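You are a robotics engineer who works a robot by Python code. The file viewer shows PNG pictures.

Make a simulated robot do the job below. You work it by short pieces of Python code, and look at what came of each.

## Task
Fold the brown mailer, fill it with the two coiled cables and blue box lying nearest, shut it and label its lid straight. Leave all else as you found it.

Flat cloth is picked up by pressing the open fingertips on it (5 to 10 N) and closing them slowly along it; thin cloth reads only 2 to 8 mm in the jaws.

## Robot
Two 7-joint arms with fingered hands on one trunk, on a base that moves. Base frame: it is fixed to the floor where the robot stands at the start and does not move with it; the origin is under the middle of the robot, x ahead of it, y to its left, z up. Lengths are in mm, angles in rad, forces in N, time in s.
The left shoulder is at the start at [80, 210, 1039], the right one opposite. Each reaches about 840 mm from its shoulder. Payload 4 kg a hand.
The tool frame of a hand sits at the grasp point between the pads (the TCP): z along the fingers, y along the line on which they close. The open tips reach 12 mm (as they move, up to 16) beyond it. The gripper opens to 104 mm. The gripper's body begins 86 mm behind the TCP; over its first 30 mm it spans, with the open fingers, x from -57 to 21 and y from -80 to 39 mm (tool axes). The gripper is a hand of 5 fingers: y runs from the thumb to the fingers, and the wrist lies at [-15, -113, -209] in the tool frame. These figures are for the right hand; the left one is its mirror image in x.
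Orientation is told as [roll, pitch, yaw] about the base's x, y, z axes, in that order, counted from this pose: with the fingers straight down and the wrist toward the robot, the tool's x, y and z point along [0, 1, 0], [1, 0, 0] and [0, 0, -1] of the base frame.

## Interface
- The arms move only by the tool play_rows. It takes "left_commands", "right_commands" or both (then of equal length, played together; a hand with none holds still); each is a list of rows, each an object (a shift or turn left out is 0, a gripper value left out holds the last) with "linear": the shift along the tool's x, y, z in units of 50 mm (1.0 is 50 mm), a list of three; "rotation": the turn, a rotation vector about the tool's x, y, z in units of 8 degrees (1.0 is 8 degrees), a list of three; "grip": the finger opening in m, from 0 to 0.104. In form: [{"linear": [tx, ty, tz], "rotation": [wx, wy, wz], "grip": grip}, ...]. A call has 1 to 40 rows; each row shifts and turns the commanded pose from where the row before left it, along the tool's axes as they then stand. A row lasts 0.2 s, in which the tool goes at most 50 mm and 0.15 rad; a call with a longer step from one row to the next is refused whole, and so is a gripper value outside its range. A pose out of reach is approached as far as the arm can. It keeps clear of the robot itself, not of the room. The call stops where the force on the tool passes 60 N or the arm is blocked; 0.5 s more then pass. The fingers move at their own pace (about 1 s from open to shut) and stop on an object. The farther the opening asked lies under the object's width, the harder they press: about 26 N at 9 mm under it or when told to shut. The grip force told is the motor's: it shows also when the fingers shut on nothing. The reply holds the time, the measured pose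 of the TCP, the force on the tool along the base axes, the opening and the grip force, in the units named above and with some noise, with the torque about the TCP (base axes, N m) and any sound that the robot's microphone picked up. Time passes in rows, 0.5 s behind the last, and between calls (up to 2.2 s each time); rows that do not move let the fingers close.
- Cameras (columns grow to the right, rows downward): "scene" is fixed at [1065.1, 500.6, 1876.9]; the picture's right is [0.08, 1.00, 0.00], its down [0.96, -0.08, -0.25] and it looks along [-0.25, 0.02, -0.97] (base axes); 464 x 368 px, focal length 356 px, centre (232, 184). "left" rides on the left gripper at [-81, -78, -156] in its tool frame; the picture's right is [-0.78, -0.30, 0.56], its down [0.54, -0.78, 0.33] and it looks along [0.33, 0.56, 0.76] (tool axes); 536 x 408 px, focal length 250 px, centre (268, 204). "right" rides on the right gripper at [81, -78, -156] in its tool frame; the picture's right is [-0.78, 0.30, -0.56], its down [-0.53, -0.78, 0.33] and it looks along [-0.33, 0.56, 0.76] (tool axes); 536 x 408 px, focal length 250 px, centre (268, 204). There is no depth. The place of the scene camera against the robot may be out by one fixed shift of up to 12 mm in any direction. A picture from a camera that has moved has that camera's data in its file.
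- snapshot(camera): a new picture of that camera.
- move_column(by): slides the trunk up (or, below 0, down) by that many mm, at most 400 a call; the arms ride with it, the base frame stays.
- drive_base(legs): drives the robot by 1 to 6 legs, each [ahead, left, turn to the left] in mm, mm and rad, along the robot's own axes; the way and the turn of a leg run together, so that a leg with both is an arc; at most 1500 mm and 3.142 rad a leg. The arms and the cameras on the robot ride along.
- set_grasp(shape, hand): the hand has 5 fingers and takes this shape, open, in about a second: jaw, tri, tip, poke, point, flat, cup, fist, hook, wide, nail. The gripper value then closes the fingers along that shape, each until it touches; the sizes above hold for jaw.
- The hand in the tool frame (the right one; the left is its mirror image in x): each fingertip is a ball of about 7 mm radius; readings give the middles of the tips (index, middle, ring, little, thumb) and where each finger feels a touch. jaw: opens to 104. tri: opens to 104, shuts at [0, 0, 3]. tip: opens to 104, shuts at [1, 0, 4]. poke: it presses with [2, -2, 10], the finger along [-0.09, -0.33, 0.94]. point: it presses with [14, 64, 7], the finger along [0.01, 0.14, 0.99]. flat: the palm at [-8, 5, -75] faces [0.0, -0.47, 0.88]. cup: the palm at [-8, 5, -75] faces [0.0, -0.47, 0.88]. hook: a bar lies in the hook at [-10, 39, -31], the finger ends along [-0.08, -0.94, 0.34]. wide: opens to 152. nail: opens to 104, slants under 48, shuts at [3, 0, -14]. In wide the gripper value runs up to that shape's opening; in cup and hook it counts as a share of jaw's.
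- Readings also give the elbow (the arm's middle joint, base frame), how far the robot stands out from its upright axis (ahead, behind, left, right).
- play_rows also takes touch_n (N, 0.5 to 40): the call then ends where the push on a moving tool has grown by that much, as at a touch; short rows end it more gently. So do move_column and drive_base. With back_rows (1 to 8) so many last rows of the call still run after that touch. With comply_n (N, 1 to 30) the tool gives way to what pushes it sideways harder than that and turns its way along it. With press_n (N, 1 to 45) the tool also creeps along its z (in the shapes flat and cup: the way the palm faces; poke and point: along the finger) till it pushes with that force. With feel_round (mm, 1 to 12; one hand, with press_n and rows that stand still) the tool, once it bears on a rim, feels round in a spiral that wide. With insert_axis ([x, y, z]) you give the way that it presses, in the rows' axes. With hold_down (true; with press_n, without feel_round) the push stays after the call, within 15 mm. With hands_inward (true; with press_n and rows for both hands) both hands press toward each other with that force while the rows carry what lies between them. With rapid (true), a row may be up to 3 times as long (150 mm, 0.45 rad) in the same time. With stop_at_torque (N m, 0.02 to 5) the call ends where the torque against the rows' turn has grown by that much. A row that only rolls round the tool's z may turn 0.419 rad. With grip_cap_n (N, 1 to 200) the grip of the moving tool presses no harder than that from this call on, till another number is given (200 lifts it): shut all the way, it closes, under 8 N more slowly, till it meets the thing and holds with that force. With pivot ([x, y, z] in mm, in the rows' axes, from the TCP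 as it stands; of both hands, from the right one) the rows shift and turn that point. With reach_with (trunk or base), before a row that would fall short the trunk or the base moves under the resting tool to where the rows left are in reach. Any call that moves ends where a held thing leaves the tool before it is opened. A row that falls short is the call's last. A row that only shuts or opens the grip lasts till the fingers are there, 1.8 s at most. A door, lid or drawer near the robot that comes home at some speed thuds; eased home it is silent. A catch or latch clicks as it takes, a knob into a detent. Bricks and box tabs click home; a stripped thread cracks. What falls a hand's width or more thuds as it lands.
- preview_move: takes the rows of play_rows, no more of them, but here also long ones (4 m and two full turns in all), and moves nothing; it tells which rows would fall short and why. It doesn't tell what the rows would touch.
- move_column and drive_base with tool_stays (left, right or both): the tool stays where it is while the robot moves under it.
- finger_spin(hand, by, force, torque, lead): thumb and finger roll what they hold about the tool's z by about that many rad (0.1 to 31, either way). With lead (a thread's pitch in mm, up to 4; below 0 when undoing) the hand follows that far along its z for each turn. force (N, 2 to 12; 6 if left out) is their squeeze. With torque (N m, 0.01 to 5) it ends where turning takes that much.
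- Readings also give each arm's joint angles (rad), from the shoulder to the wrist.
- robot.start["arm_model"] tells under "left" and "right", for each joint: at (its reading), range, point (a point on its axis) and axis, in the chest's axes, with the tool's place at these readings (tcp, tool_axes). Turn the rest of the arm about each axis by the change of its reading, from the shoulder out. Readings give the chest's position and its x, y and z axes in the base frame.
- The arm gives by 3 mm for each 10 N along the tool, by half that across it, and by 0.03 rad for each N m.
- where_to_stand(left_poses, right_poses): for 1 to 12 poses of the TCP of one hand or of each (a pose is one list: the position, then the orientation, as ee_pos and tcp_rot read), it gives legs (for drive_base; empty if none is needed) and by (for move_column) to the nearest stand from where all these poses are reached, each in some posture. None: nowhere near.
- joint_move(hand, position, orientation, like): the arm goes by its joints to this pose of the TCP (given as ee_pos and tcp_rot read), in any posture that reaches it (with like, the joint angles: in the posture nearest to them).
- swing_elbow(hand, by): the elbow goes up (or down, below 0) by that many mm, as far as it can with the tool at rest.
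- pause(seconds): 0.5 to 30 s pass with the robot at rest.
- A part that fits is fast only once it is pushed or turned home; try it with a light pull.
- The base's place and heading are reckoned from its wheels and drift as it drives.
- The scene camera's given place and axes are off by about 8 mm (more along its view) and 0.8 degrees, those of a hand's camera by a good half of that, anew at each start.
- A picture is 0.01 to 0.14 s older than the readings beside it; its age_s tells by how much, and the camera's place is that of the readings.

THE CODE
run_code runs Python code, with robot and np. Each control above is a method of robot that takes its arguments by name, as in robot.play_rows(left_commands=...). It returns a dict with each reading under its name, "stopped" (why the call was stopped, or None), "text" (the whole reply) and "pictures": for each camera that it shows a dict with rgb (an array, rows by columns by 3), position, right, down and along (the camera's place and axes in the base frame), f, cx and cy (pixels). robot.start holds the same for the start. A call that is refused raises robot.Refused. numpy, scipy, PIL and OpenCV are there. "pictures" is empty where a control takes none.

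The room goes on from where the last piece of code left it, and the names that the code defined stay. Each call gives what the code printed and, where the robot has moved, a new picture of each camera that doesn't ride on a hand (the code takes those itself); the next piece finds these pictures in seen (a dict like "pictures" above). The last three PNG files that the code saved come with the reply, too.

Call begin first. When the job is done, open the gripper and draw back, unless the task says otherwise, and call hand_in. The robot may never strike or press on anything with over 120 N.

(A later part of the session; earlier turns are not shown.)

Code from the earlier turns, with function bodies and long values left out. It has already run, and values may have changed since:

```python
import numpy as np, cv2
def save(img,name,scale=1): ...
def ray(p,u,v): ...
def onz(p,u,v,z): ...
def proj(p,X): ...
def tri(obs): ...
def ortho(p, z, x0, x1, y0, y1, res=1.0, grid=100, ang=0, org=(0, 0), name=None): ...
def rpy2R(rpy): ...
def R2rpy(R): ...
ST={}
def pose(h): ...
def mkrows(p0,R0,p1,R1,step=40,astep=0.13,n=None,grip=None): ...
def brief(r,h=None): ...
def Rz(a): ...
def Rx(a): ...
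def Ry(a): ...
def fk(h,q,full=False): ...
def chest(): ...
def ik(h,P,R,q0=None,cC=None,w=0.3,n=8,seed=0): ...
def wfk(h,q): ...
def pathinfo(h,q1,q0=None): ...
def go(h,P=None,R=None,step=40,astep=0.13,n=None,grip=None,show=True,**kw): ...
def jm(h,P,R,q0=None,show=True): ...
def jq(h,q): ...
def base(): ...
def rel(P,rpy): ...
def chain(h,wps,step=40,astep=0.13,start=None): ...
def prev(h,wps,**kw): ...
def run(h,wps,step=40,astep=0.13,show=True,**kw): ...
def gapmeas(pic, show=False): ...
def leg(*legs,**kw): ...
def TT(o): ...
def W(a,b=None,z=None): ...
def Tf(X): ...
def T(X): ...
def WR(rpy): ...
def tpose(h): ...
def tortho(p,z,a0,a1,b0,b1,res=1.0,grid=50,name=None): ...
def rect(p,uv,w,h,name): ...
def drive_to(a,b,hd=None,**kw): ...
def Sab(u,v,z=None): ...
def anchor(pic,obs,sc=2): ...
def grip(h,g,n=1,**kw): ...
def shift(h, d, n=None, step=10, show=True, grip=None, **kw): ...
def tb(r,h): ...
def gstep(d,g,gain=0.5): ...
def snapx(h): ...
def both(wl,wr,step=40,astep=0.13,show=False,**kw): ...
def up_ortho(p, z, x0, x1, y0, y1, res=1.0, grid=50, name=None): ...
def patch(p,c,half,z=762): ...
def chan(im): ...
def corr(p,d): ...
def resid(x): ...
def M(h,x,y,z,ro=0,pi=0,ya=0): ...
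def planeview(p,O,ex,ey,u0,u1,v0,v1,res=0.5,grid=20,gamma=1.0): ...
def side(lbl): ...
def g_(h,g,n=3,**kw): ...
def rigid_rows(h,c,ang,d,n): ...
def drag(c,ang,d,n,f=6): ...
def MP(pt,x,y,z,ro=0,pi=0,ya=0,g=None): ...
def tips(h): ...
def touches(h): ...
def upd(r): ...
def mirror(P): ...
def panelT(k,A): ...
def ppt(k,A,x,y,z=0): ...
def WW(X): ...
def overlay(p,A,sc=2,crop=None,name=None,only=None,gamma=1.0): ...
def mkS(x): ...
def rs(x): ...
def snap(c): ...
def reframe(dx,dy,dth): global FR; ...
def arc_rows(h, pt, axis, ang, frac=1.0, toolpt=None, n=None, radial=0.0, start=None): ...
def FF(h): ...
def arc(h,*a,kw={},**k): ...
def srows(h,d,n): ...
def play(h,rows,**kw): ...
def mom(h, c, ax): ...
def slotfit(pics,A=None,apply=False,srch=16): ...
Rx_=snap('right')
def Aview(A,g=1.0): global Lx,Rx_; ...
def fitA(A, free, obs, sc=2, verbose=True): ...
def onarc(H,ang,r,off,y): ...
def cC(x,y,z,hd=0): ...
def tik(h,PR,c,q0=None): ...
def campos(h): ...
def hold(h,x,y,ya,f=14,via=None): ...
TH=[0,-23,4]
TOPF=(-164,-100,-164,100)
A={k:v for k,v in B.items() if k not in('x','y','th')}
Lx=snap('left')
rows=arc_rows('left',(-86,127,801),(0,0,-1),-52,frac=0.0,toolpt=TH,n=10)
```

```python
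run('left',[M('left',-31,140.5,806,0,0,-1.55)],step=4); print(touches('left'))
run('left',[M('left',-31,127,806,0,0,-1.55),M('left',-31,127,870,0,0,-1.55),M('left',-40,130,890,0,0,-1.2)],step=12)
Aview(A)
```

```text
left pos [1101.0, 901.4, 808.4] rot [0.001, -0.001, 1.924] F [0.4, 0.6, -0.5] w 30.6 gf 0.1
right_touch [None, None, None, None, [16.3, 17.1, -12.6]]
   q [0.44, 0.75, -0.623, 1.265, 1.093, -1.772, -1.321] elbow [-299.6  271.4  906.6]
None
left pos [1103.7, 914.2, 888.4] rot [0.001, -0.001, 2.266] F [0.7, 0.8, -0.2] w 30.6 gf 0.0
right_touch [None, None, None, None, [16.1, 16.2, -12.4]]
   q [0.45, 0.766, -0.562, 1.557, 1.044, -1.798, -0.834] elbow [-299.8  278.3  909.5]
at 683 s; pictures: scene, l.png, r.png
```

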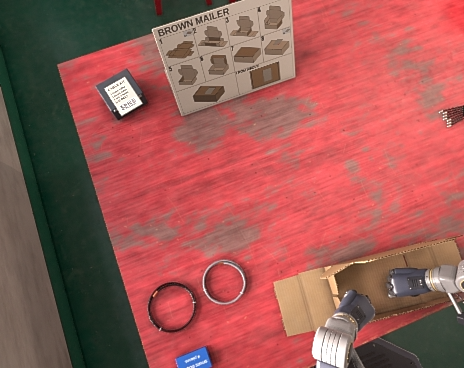

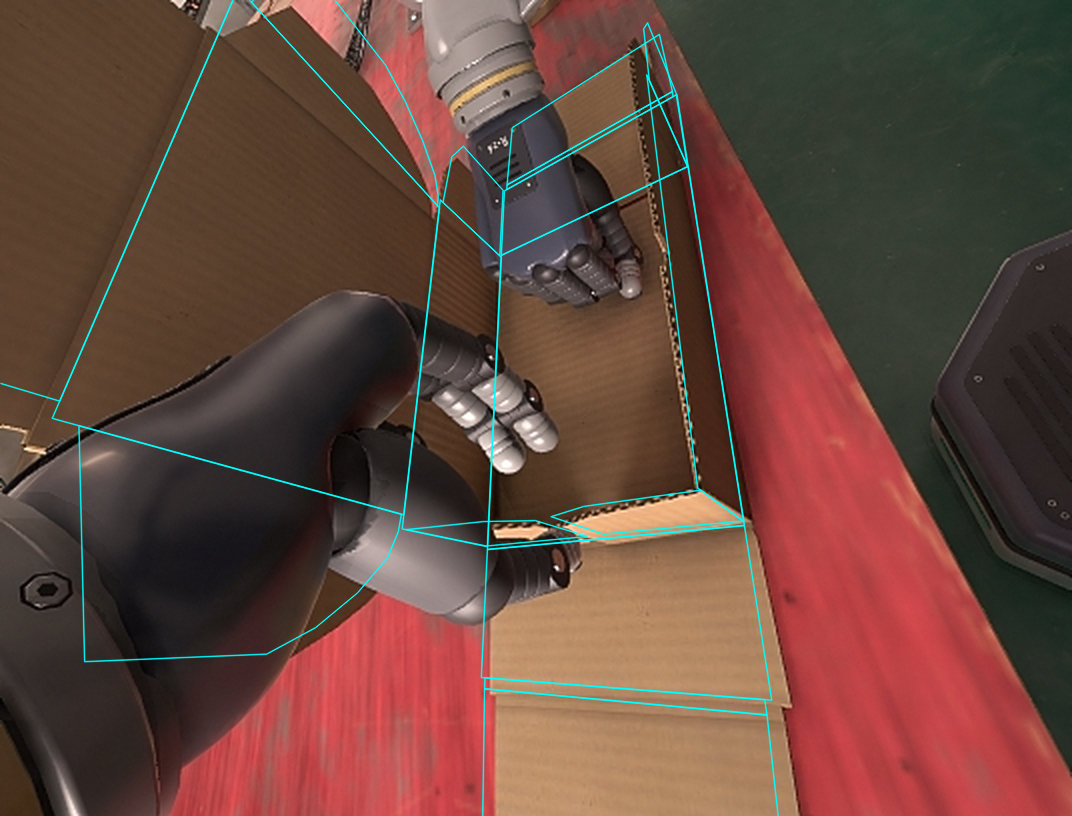

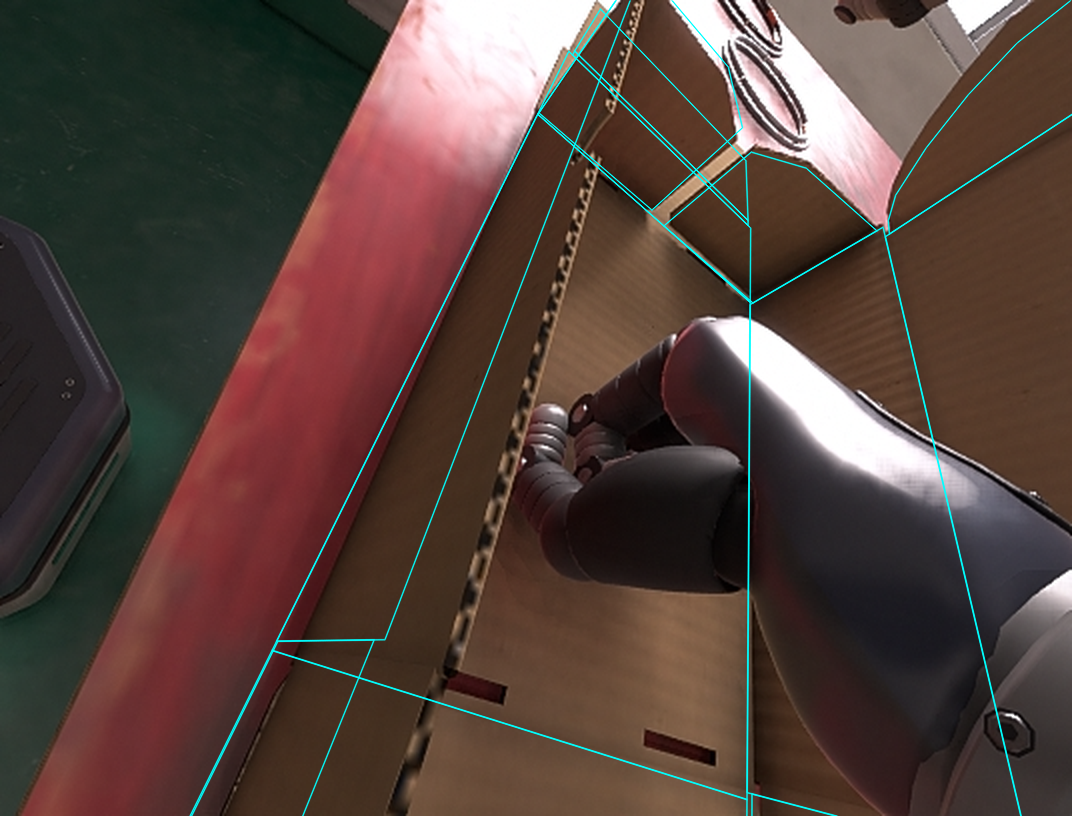

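```python
shift('right',[0,0,20],step=8,show=False)
run('right',[M('right',-20,-70,890,0,0,1.3),M('right',-45,-160,900,0,0,0.6)],step=25,show=False)
upd(robot.set_grasp(shape='tri',hand='right')); g_('right',0.05)
Aview(A); s=slotfit([Lx,Rx_],A)
```

```text
slots n 3 x,y [2.8 2.7] th 0.0058 res 2.5
at 690 s; pictures: scene, l.png, r.png
```

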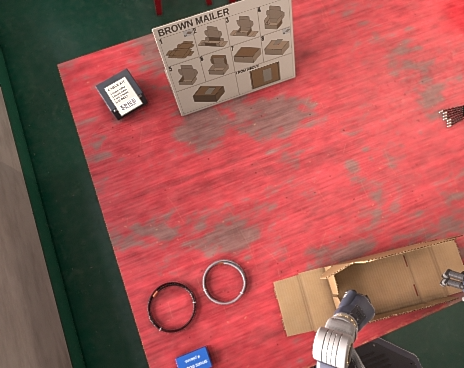

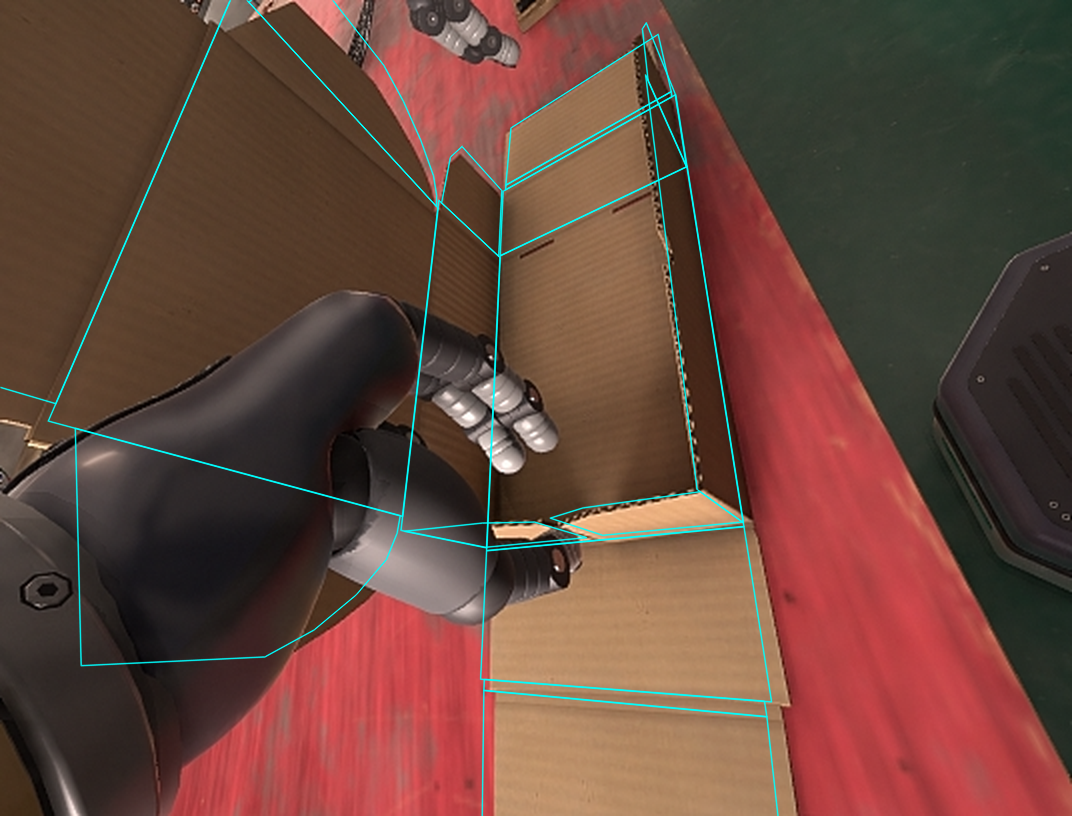

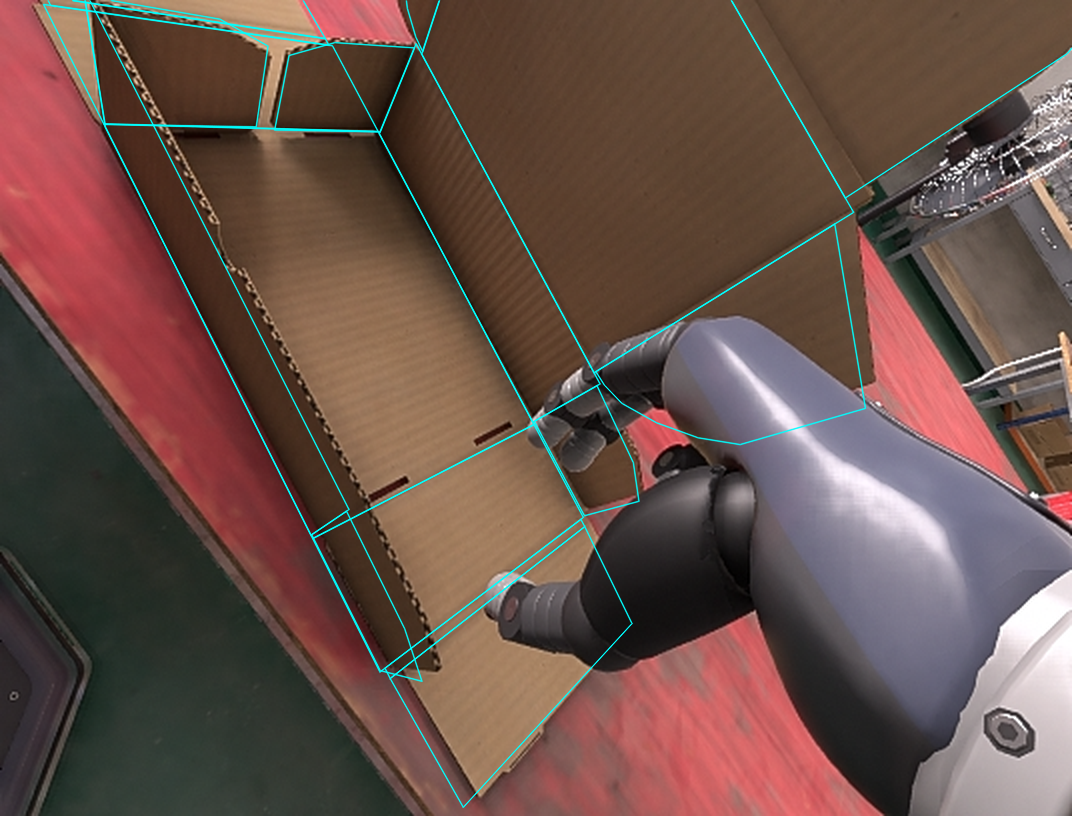

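```python
obs=[(Rx_,'base',(-44.6,-121.5),(389,489)),(Rx_,'base',(44.6,-121.5),(493,434)),(Rx_,'innR',(-78.5,-289),(480,795)),(Rx_,'sideL',(-85,206),(36,6)),(Rx_,'base',(85,126),(380,131)),
(Lx,'base',(44.6,-121.5),(537,249)),(Lx,'sideL',(-85,206),(790,705)),(Lx,'sideL',(85,206),(491,692)),(Lx,'innR',(78.5,-289),(513,133)),
(Rx_,'lid',(326,-118),(873,197)),(Lx,'lid',(326,118),(30,442)),(Rx_,'front',TOPF,(305,385)),(Rx_,'front',TOPF,(150,108)),(Lx,'front',TOPF,(680,345)),(Rx_,'back',(163,126),(415,47)),(Lx,'back',(163,-126),(437,209)),(Rx_,'dustR',(296,-188),(873,382))]
B=fitA(dict(A,x=0,y=0,th=0,sideL=0),['x','y','th','front','back','lid','sideL','dustR'],obs)
reframe(B['x'],B['y'],B['th']); A={k:float(v) for k,v in B.items() if k not in('x','y','th')}
overlay(Lx,A,2,None,'l.png');overlay(Rx_,A,2,None,'r.png');
upd(robot.set_grasp(shape='fist',hand='left'))
hold('left',-12,38,-1.45,14)
```

```text
{'x': 0.7, 'y': 1.3, 'th': 0.028, 'front': 90.9, 'back': 88.5, 'lid': 2.4, 'sideL': -1.4, 'dustR': 0.5} res [-3.7  0.7 -0.3 -1.3 -1.5 -0.2 -1.6  0.9 -3.1 -0.7 -1.7 -0.4 -2.8 -2.9
 -1.1 -3.  -4.5  0.9 -3.   0.5 -2.6 -0.8  1.7  0.4 -2.  -0.7 -4.  -2.6
 -0.5  1.2  1. ]
6 every row is in reach
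left T [-11.6  38.  749.2] [ 0.    -0.011 -1.452] F [-3.4  4.1 14. ] w 0.2 gf 0.1 touch [None, None, None, None, [-16.3, 18.1, -14.5]]
    tips [[-18.6, 42.9, 807.5], [-29.0, 17.2, 771.6]] touches [None, None, None, None, [-25.7, 18.2, 763.9]] other F [ 0.3 -0.1 -0.2]
at 697 s; pictures: scene, l.png, r.png
```

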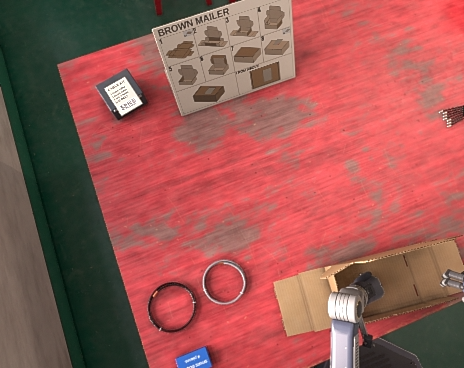

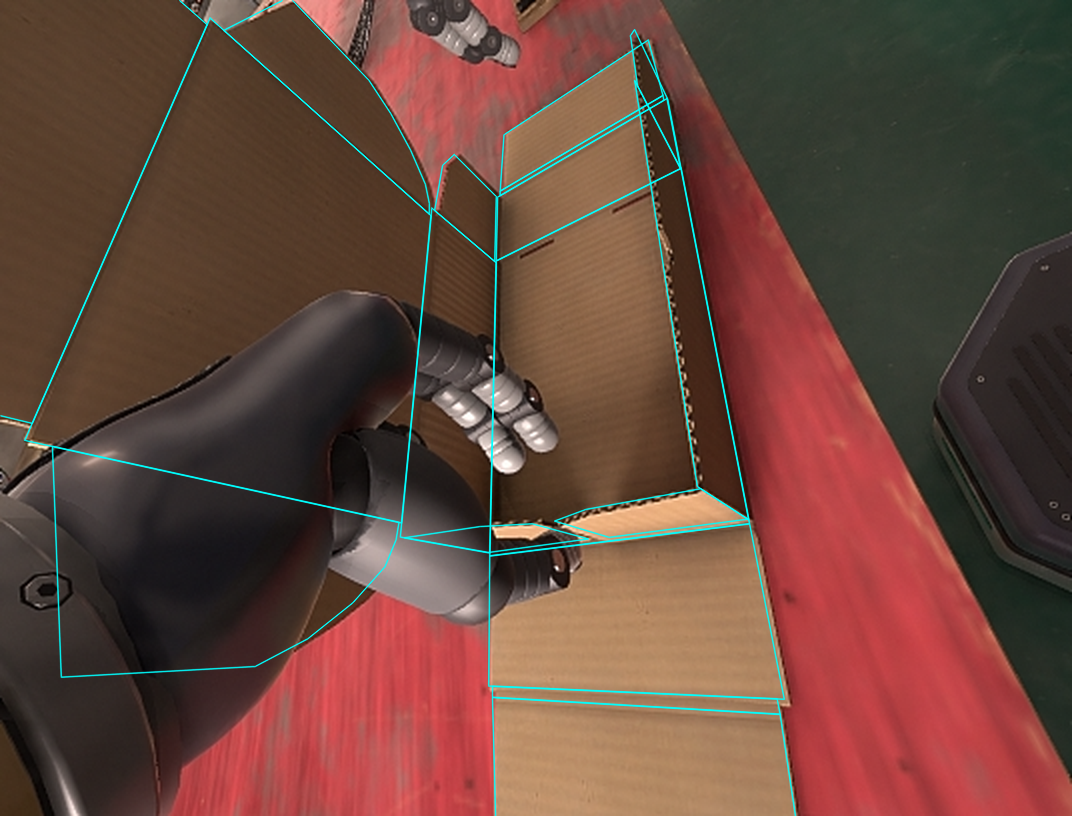

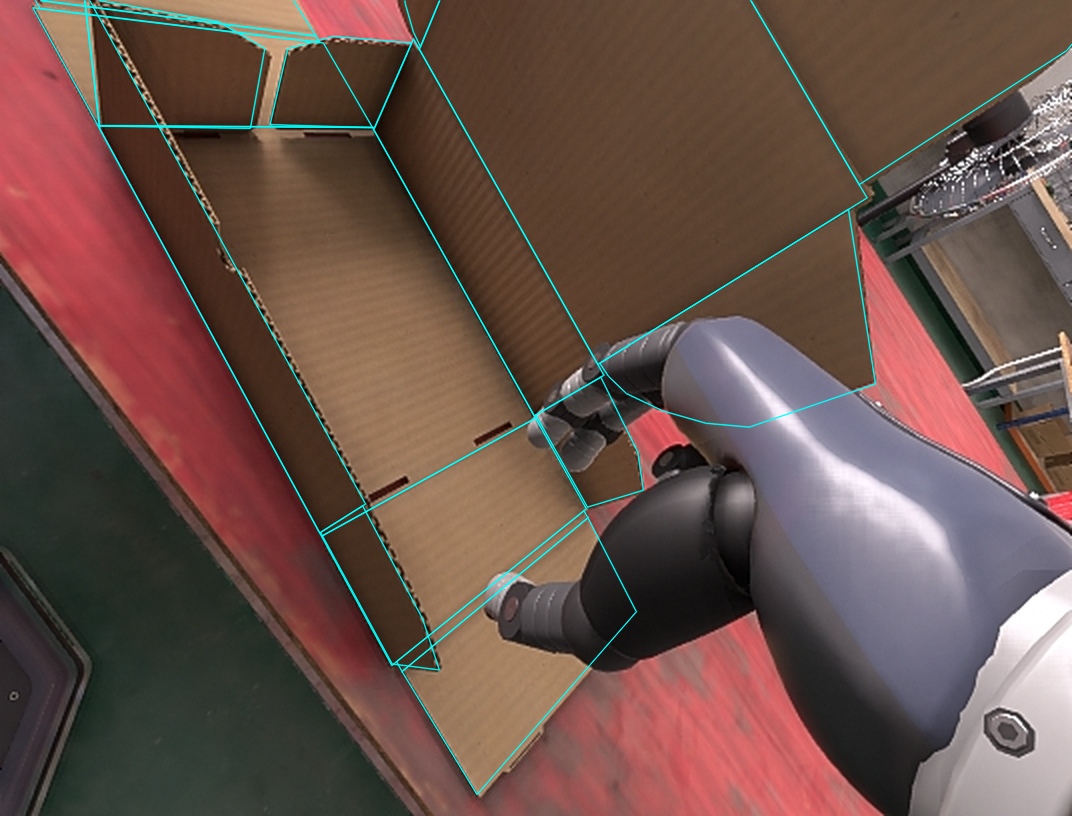

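```python
IXR=[8.5,31.5,3.5]
wp=[MP(IXR,20,-230,890,0.3,0,0.1),MP(IXR,100,-250,860,0.55,0,0),MP(IXR,101,-245,806,0.55,0,0),MP(IXR,101,-185,804,0.55,0,0)]
if prev('right',wp):
    run('right',wp[:3],step=25,show=False); run('right',wp[3:],step=10,touch_n=3)
print(tips('right'),touches('right')); Aview(A)
```

```text
12 every row is in reach
right pos [894.0, 1182.4, 802.3] rot [0.55, 0.002, -2.792] F [0.1, -0.4, 0.2] w 49.4 gf 0.1
left_touch [None, None, None, None, [-16.3, 16.5, -11.5]]
   q [0.852, 0.471, -0.75, 1.545, 0.756, -1.176, 0.23] elbow [-327.8 -338.2  863. ]
[[  99.97767651 -185.42989991  802.51516951]
 [  99.61193347 -200.03993911  793.44031487]
 [  60.45273614 -244.57323443  836.51597937]
 [  60.00803425 -258.20520569  836.36901074]
 [  34.64260904 -193.92963136  799.06357214]] None
at 703 s; pictures: scene, l.png, r.png
```

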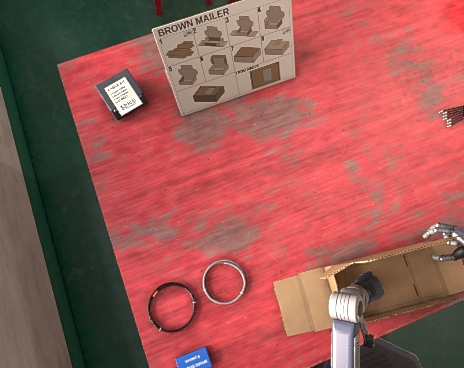

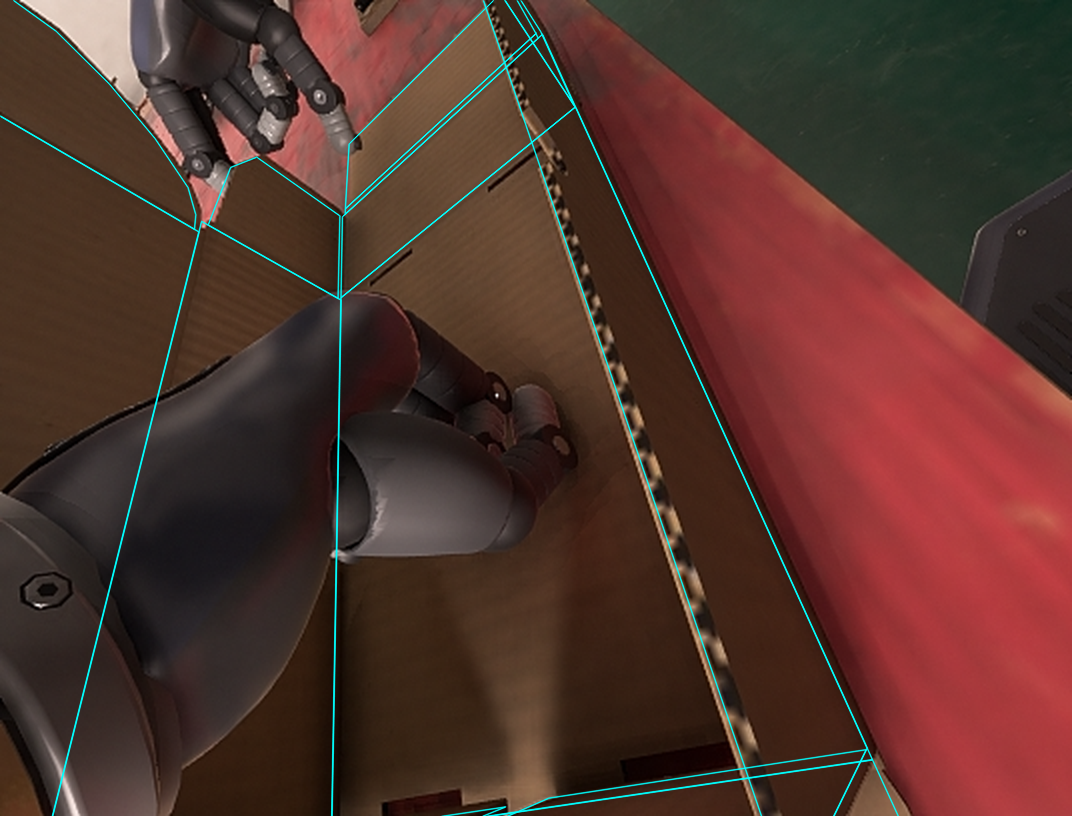

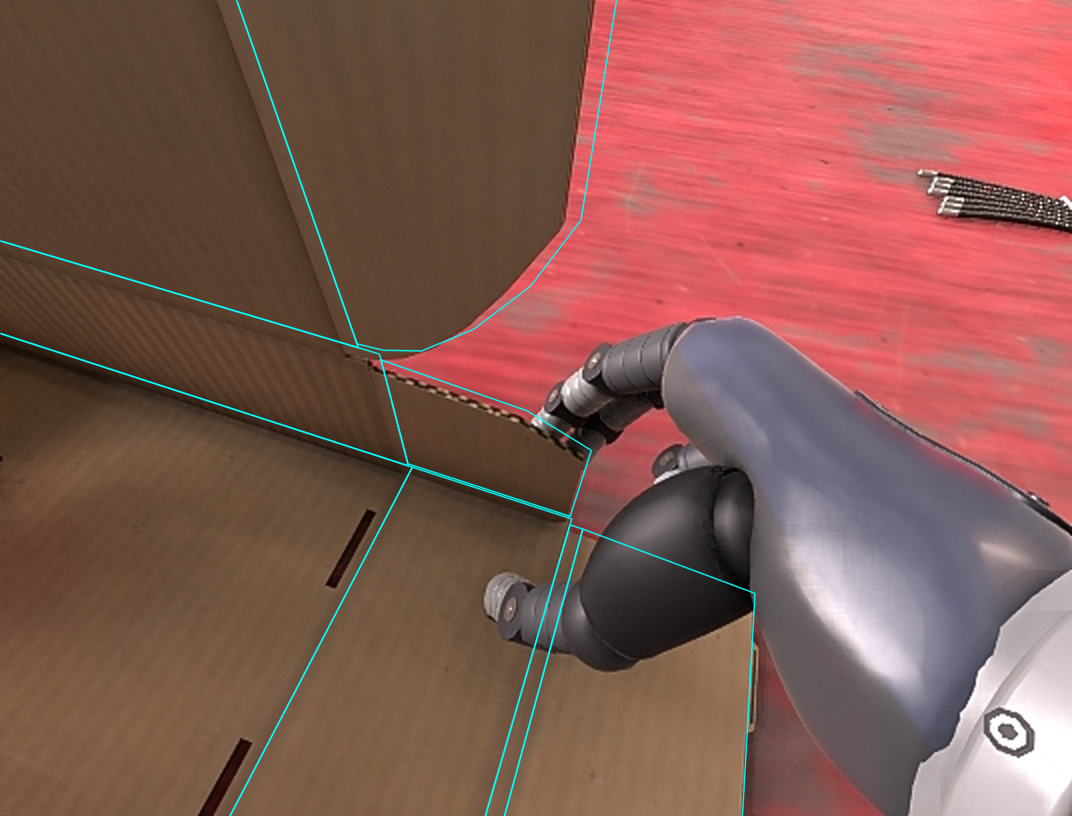

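```python
rows=arc_rows('right',(84,-124,804),(0,0,-1),50,frac=0.35,toolpt=IXR)
r=play('right',rows+[{}]*2)
A['earBR']=43; Aview(A)
```

```text
right T [  16.2 -174.5  802.2] [ 0.551  0.    -0.3  ] F [ 0.5 -0.7  0.1] w 49.4 gf 0.1 touch [[9.7, 25.3, 5.6], None, None, None, None]
    tips [[48.6, -175.6, 802.8], [-15.4, -164.0, 798.9]] touches [[43.6, -171.3, 802.5], None, None, None, None] other F [-1.3  2.4 15.1]
at 707 s; pictures: scene, l.png, r.png
```

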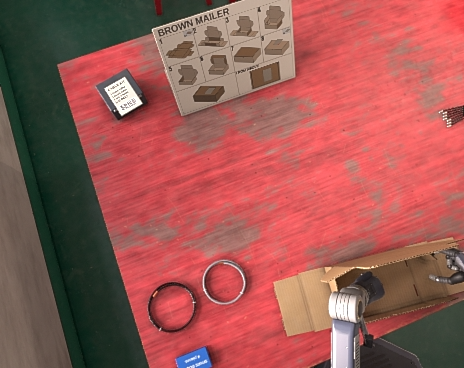

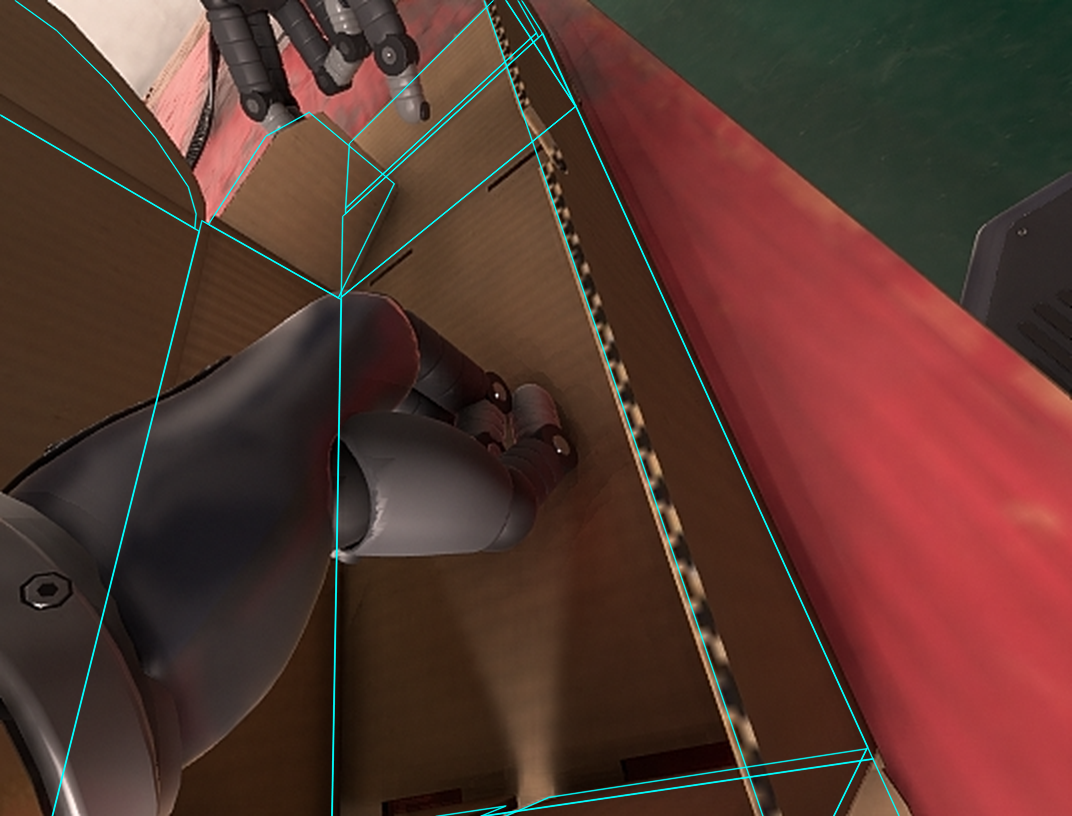

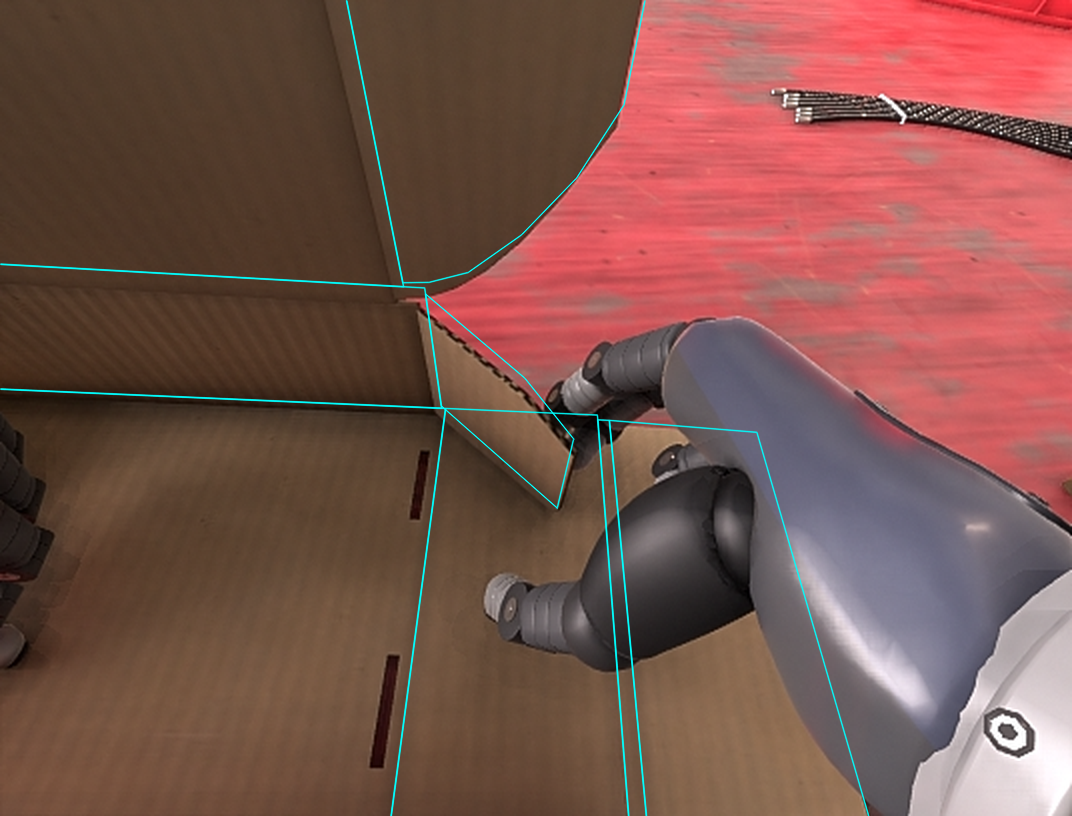

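```python
rows=arc_rows('right',(83,-124,804),(0,0,-1),89,frac=0.24,toolpt=IXR,radial=-2)
r=play('right',rows+[{}]*2)
A['earBR']=131; Rx_=snap('right'); overlay(Rx_,A,2,None,'r0.png')
rows=arc_rows('right',(83,-124,804),(0,0,-1),-60,frac=0.2,toolpt=IXR,n=12)
r=play('right',rows+[{}]*2)
A['earBR']=90; Aview(A)
```

```text
right T [ 6.000e-01 -7.780e+01  8.001e+02] [ 0.55  -0.006 -0.677] F [-0.5 -0.5  0.4] w 49.7 gf 0.1 touch [[12.7, 34.0, 12.2], None, None, None, None]
    tips [[30.5, -90.5, 801.4], [-24.8, -56.4, 796.6]] touches [[37.9, -85.7, 796.5], None, None, None, None] other F [-1.6  0.7 14.1]
right T [  -4.2 -146.1  802.7] [ 0.548 -0.002 -0.473] F [-0.1 -1.1  0.4] w 49.7 gf 0.0 touch None
    tips [[28.2, -152.2, 804.8], [-33.5, -130.2, 799.3]] touches None other F [-1.4  0.8 13.6]
at 716 s; pictures: scene, r0.png, l.png, r.png
```

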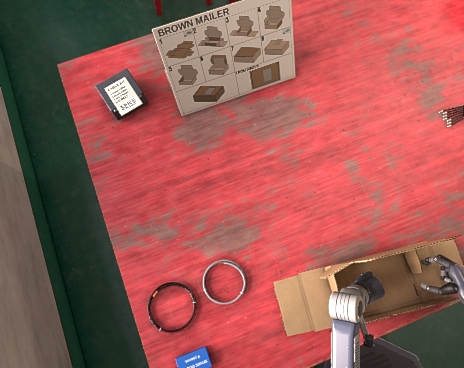

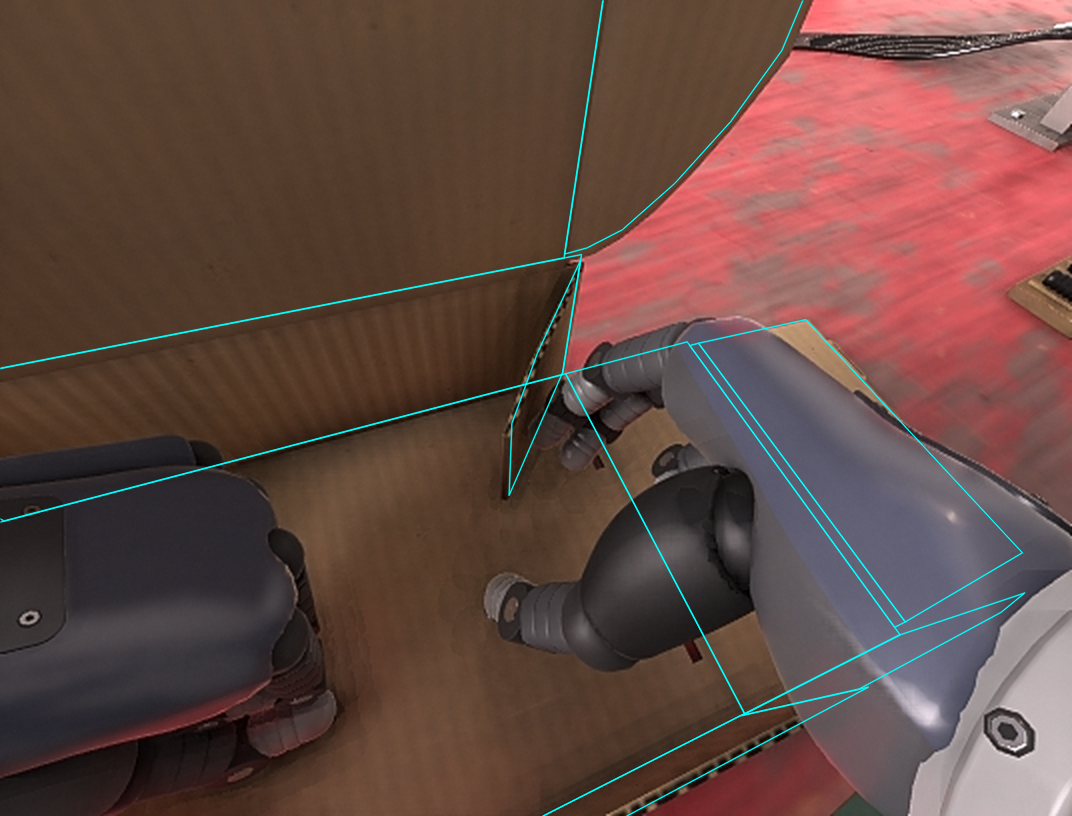

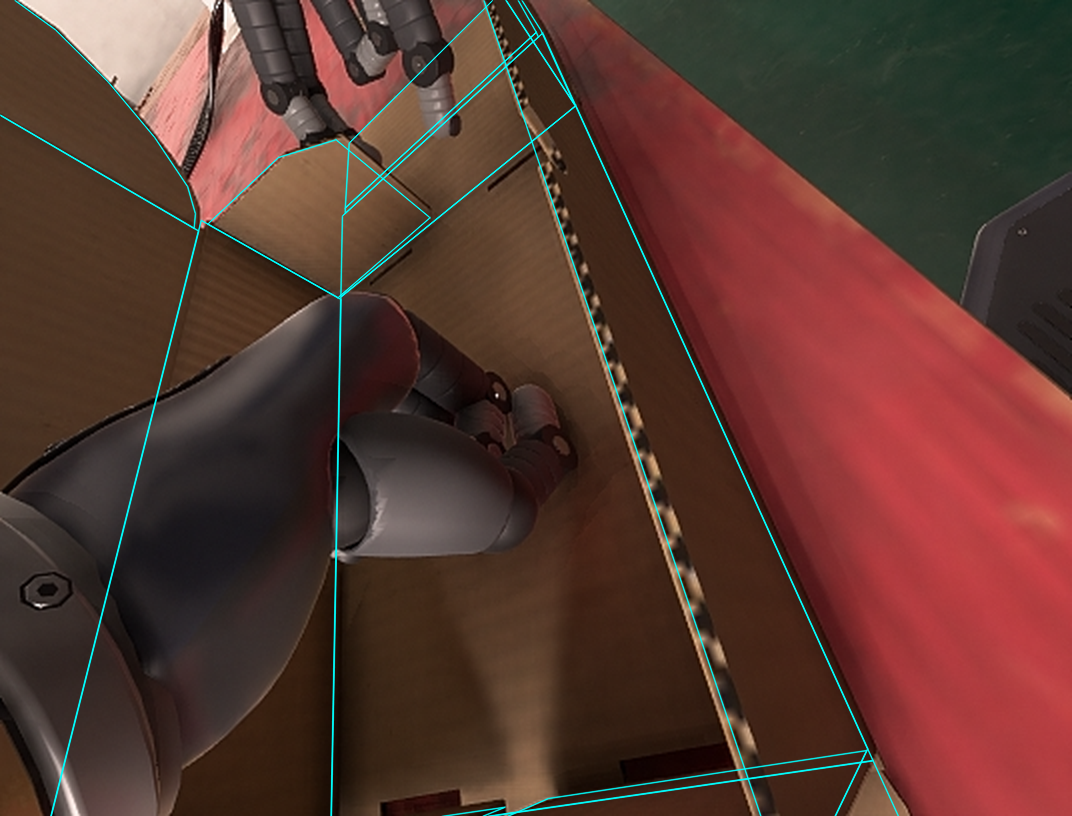

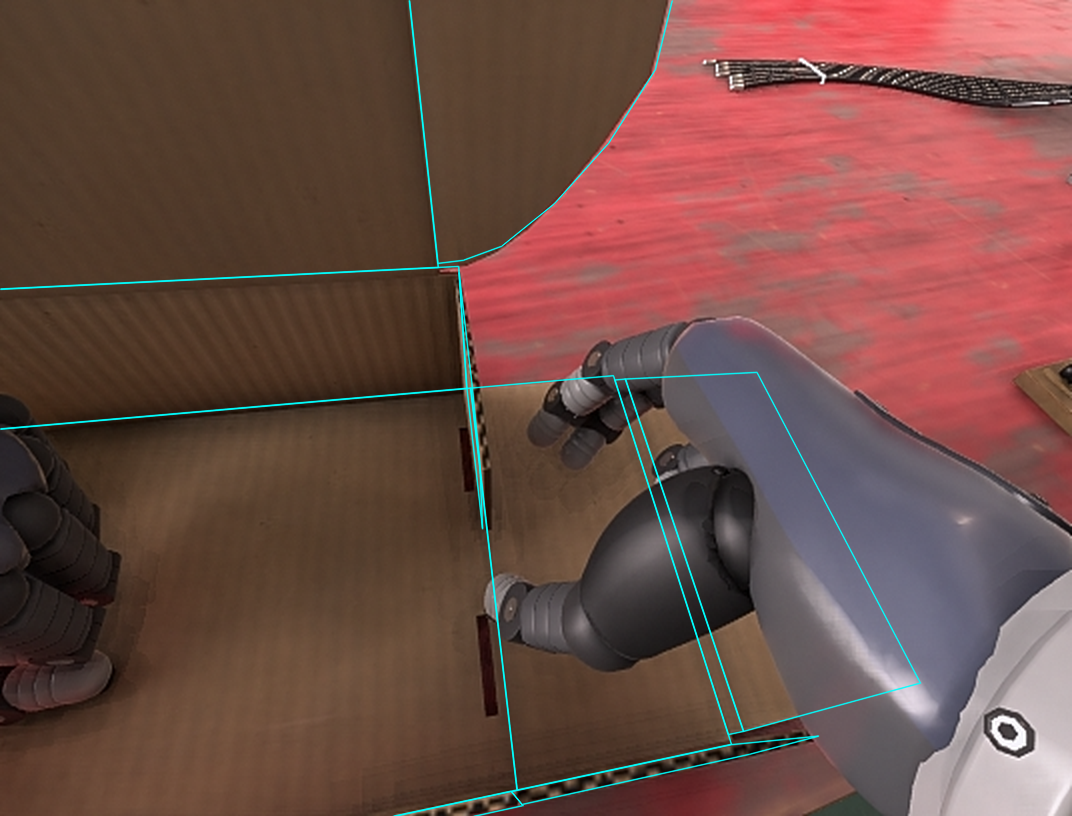

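```python
A['earBR']=87
wp=[MP(IXR,18,-168,804,0.55,0,-0.4),MP(IXR,5,-178,880,0.4,0,-0.2,0.03),M('right',-84,-177,880,0,0,0.1),M('right',-84.5,-177,811,0,0,0.15)]
if prev('right',wp):
    run('right',wp[:3],step=25,show=False); run('right',wp[3:],step=12,touch_n=3)
r=play('right',[{'grip':0.0}]*4,grip_cap_n=20)
run('right',[M('right',-85.5,-177.5,810.5,0,0,0.3)],astep=0.05); print(touches('right'),FF('right'))
rows=arc_rows('right',(-86,-125,801),(0,0,1),25,frac=1.0)
r=play('right',rows+[{}]*2)
A['earFR']=25;Aview(A)
```

```text
10 every row is in reach
right pos [1042.7, 1220.9, 809.5] rot [-0.003, 0.002, -2.638] F [-0.6, 0.0, -0.1] w 31.4 gf 0.1
left_touch [None, None, None, None, [-16.3, 16.1, -11.9]]
   q [0.988, -0.04, -1.019, 2.175, -0.024, -1.508, -0.028] elbow [-433.  -237.5  839. ]
right T [ -85.5 -179.   808.9] [-0.001  0.006  0.154] F [ 1.3 -0.7 -0.6] w 0.0 gf 20.5 touch [[11.8, -0.5, 4.6], [-11.9, -4.1, 2.6], None, None, [0.1, -5.3, 3.3]]
    tips [[-84.7, -167.9, 804.6], [-96.0, -179.1, 805.5]] touches [[-87.9, -167.4, 804.3], [-87.8, -191.3, 806.3], None, None, [-90.8, -179.7, 805.6]] other F [-1.6  2.3 14.2]
right pos [1042.8, 1219.7, 809.7] rot [0.0, -0.003, -2.488] F [-1.8, 1.4, -2.5] w 0.0 gf 19.9
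left_touch [None, None, None, None, [-15.9, 15.9, -13.0]]
right_touch [[0.3, 2.8, 5.2], None, None, None, [-0.6, -5.1, 1.9]]
   q [1.009, -0.007, -0.983, 2.159, 0.126, -1.518, -0.183] elbow [-427.8 -244.8  837. ]
[[-82.0, -177.2, 804.5], None, None, None, [-89.3, -180.4, 807.8]] [ 1.2 -1.9 -2.5]
right T [ -60.9 -171.2  811.4] [ 0.    -0.001  0.732] F [ 3.4 -1.1  0.9] w 0.0 gf 20.1 touch [[11.3, 0.1, 5.1], [-5.8, -3.5, 4.6], None, None, [-0.5, -5.7, 2.6]]
    tips [[-64.2, -159.9, 807.7], [-69.7, -176.6, 807.9]] touches [[-68.4, -162.7, 806.3], [-59.7, -177.8, 806.8], None, None, [-64.8, -175.4, 808.8]] other F [-2.1  2.9 15.1]
at 727 s; pictures: scene, l.png, r.png
```

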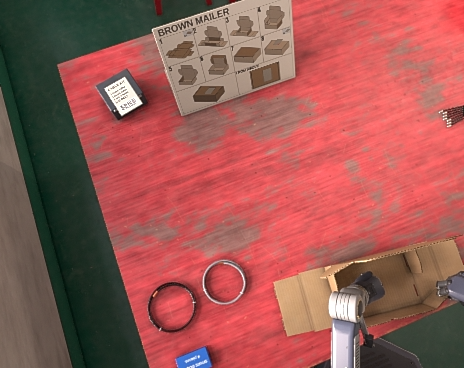

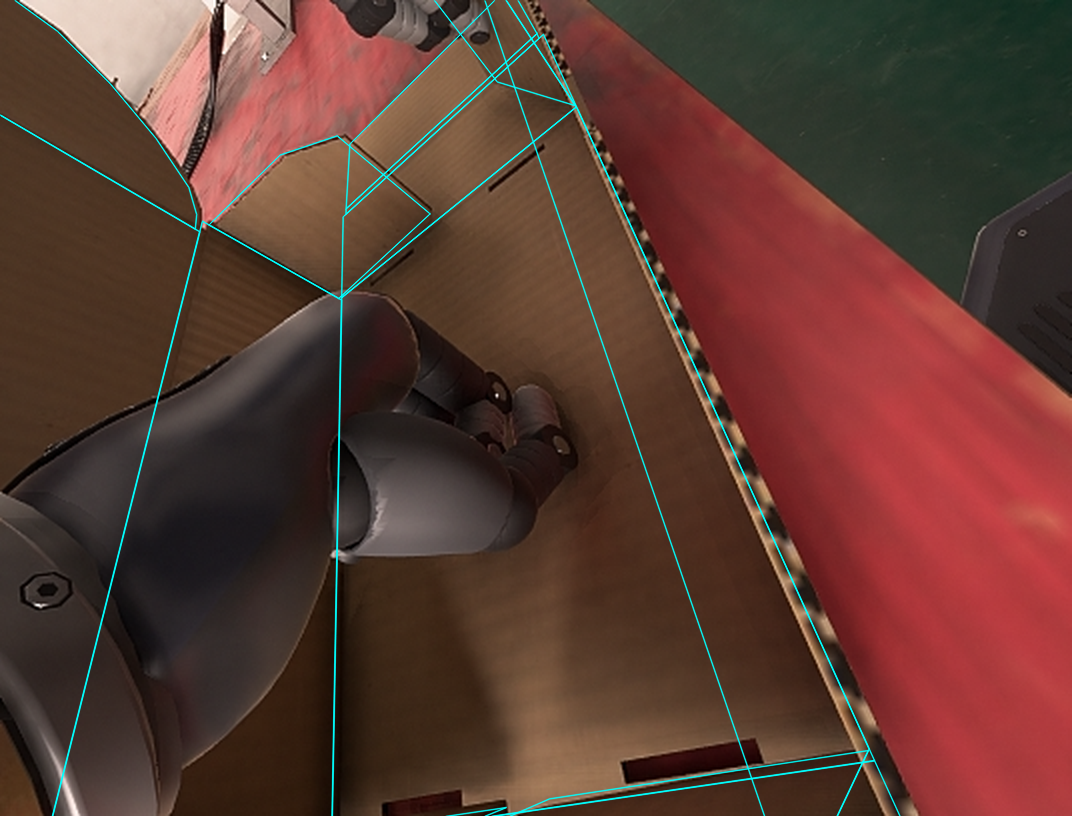

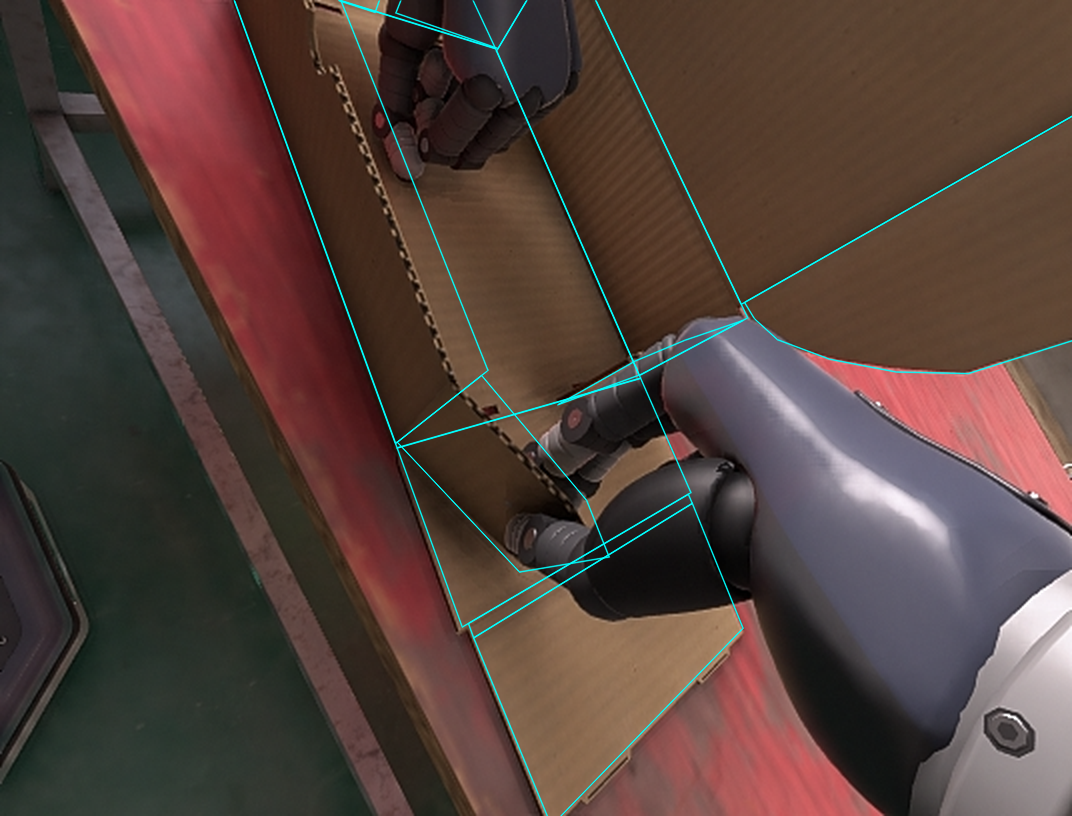

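```python
rows=arc_rows('right',(-85,-125,801),(0,0,1),28,frac=0.85,radial=0.5)
r=play('right',rows+[{}]*2)
rows=arc_rows('right',(-85,-125,801),(0,0,1),26,frac=0.9)
r=play('right',rows+[{}]*2); print(ST['right_joint angles'])
A['earFR']=80;Aview(A)
```

```text
right T [ -41.9 -154.8  811. ] [ 1.000e-03 -2.000e-03  1.149e+00] F [ 3.6 -0.4  3.4] w 0.0 gf 20.1 touch [[8.6, 0.0, 5.3], [-8.2, -4.1, 2.1], None, None, [-1.1, -5.2, 3.0]]
    tips [[-47.6, -148.4, 805.7], [-45.9, -163.8, 808.0]] touches [[-49.7, -151.2, 805.7], [-36.1, -161.8, 808.9], None, None, [-43.0, -159.9, 808.0]] other F [-1.6  1.8 13.4]
right T [ -34.3 -133.3  812.9] [ 0.002 -0.004  1.563] F [3.3 0.5 2.9] w 0.0 gf 20.0 touch [[8.2, 0.5, 5.4], [-7.4, -4.3, 1.9], None, None, [-0.6, -5.5, 3.2]]
    tips [[-41.1, -129.5, 807.4], [-35.5, -143.5, 809.9]] touches [[-42.5, -132.7, 807.5], [-26.9, -137.6, 811.0], None, None, [-33.7, -138.7, 809.7]] other F [-3.   2.6 14.1]
[0.757, 0.709, -0.963, 1.541, 1.19, -1.613, -1.019]
at 732 s; pictures: scene, l.png, r.png
```

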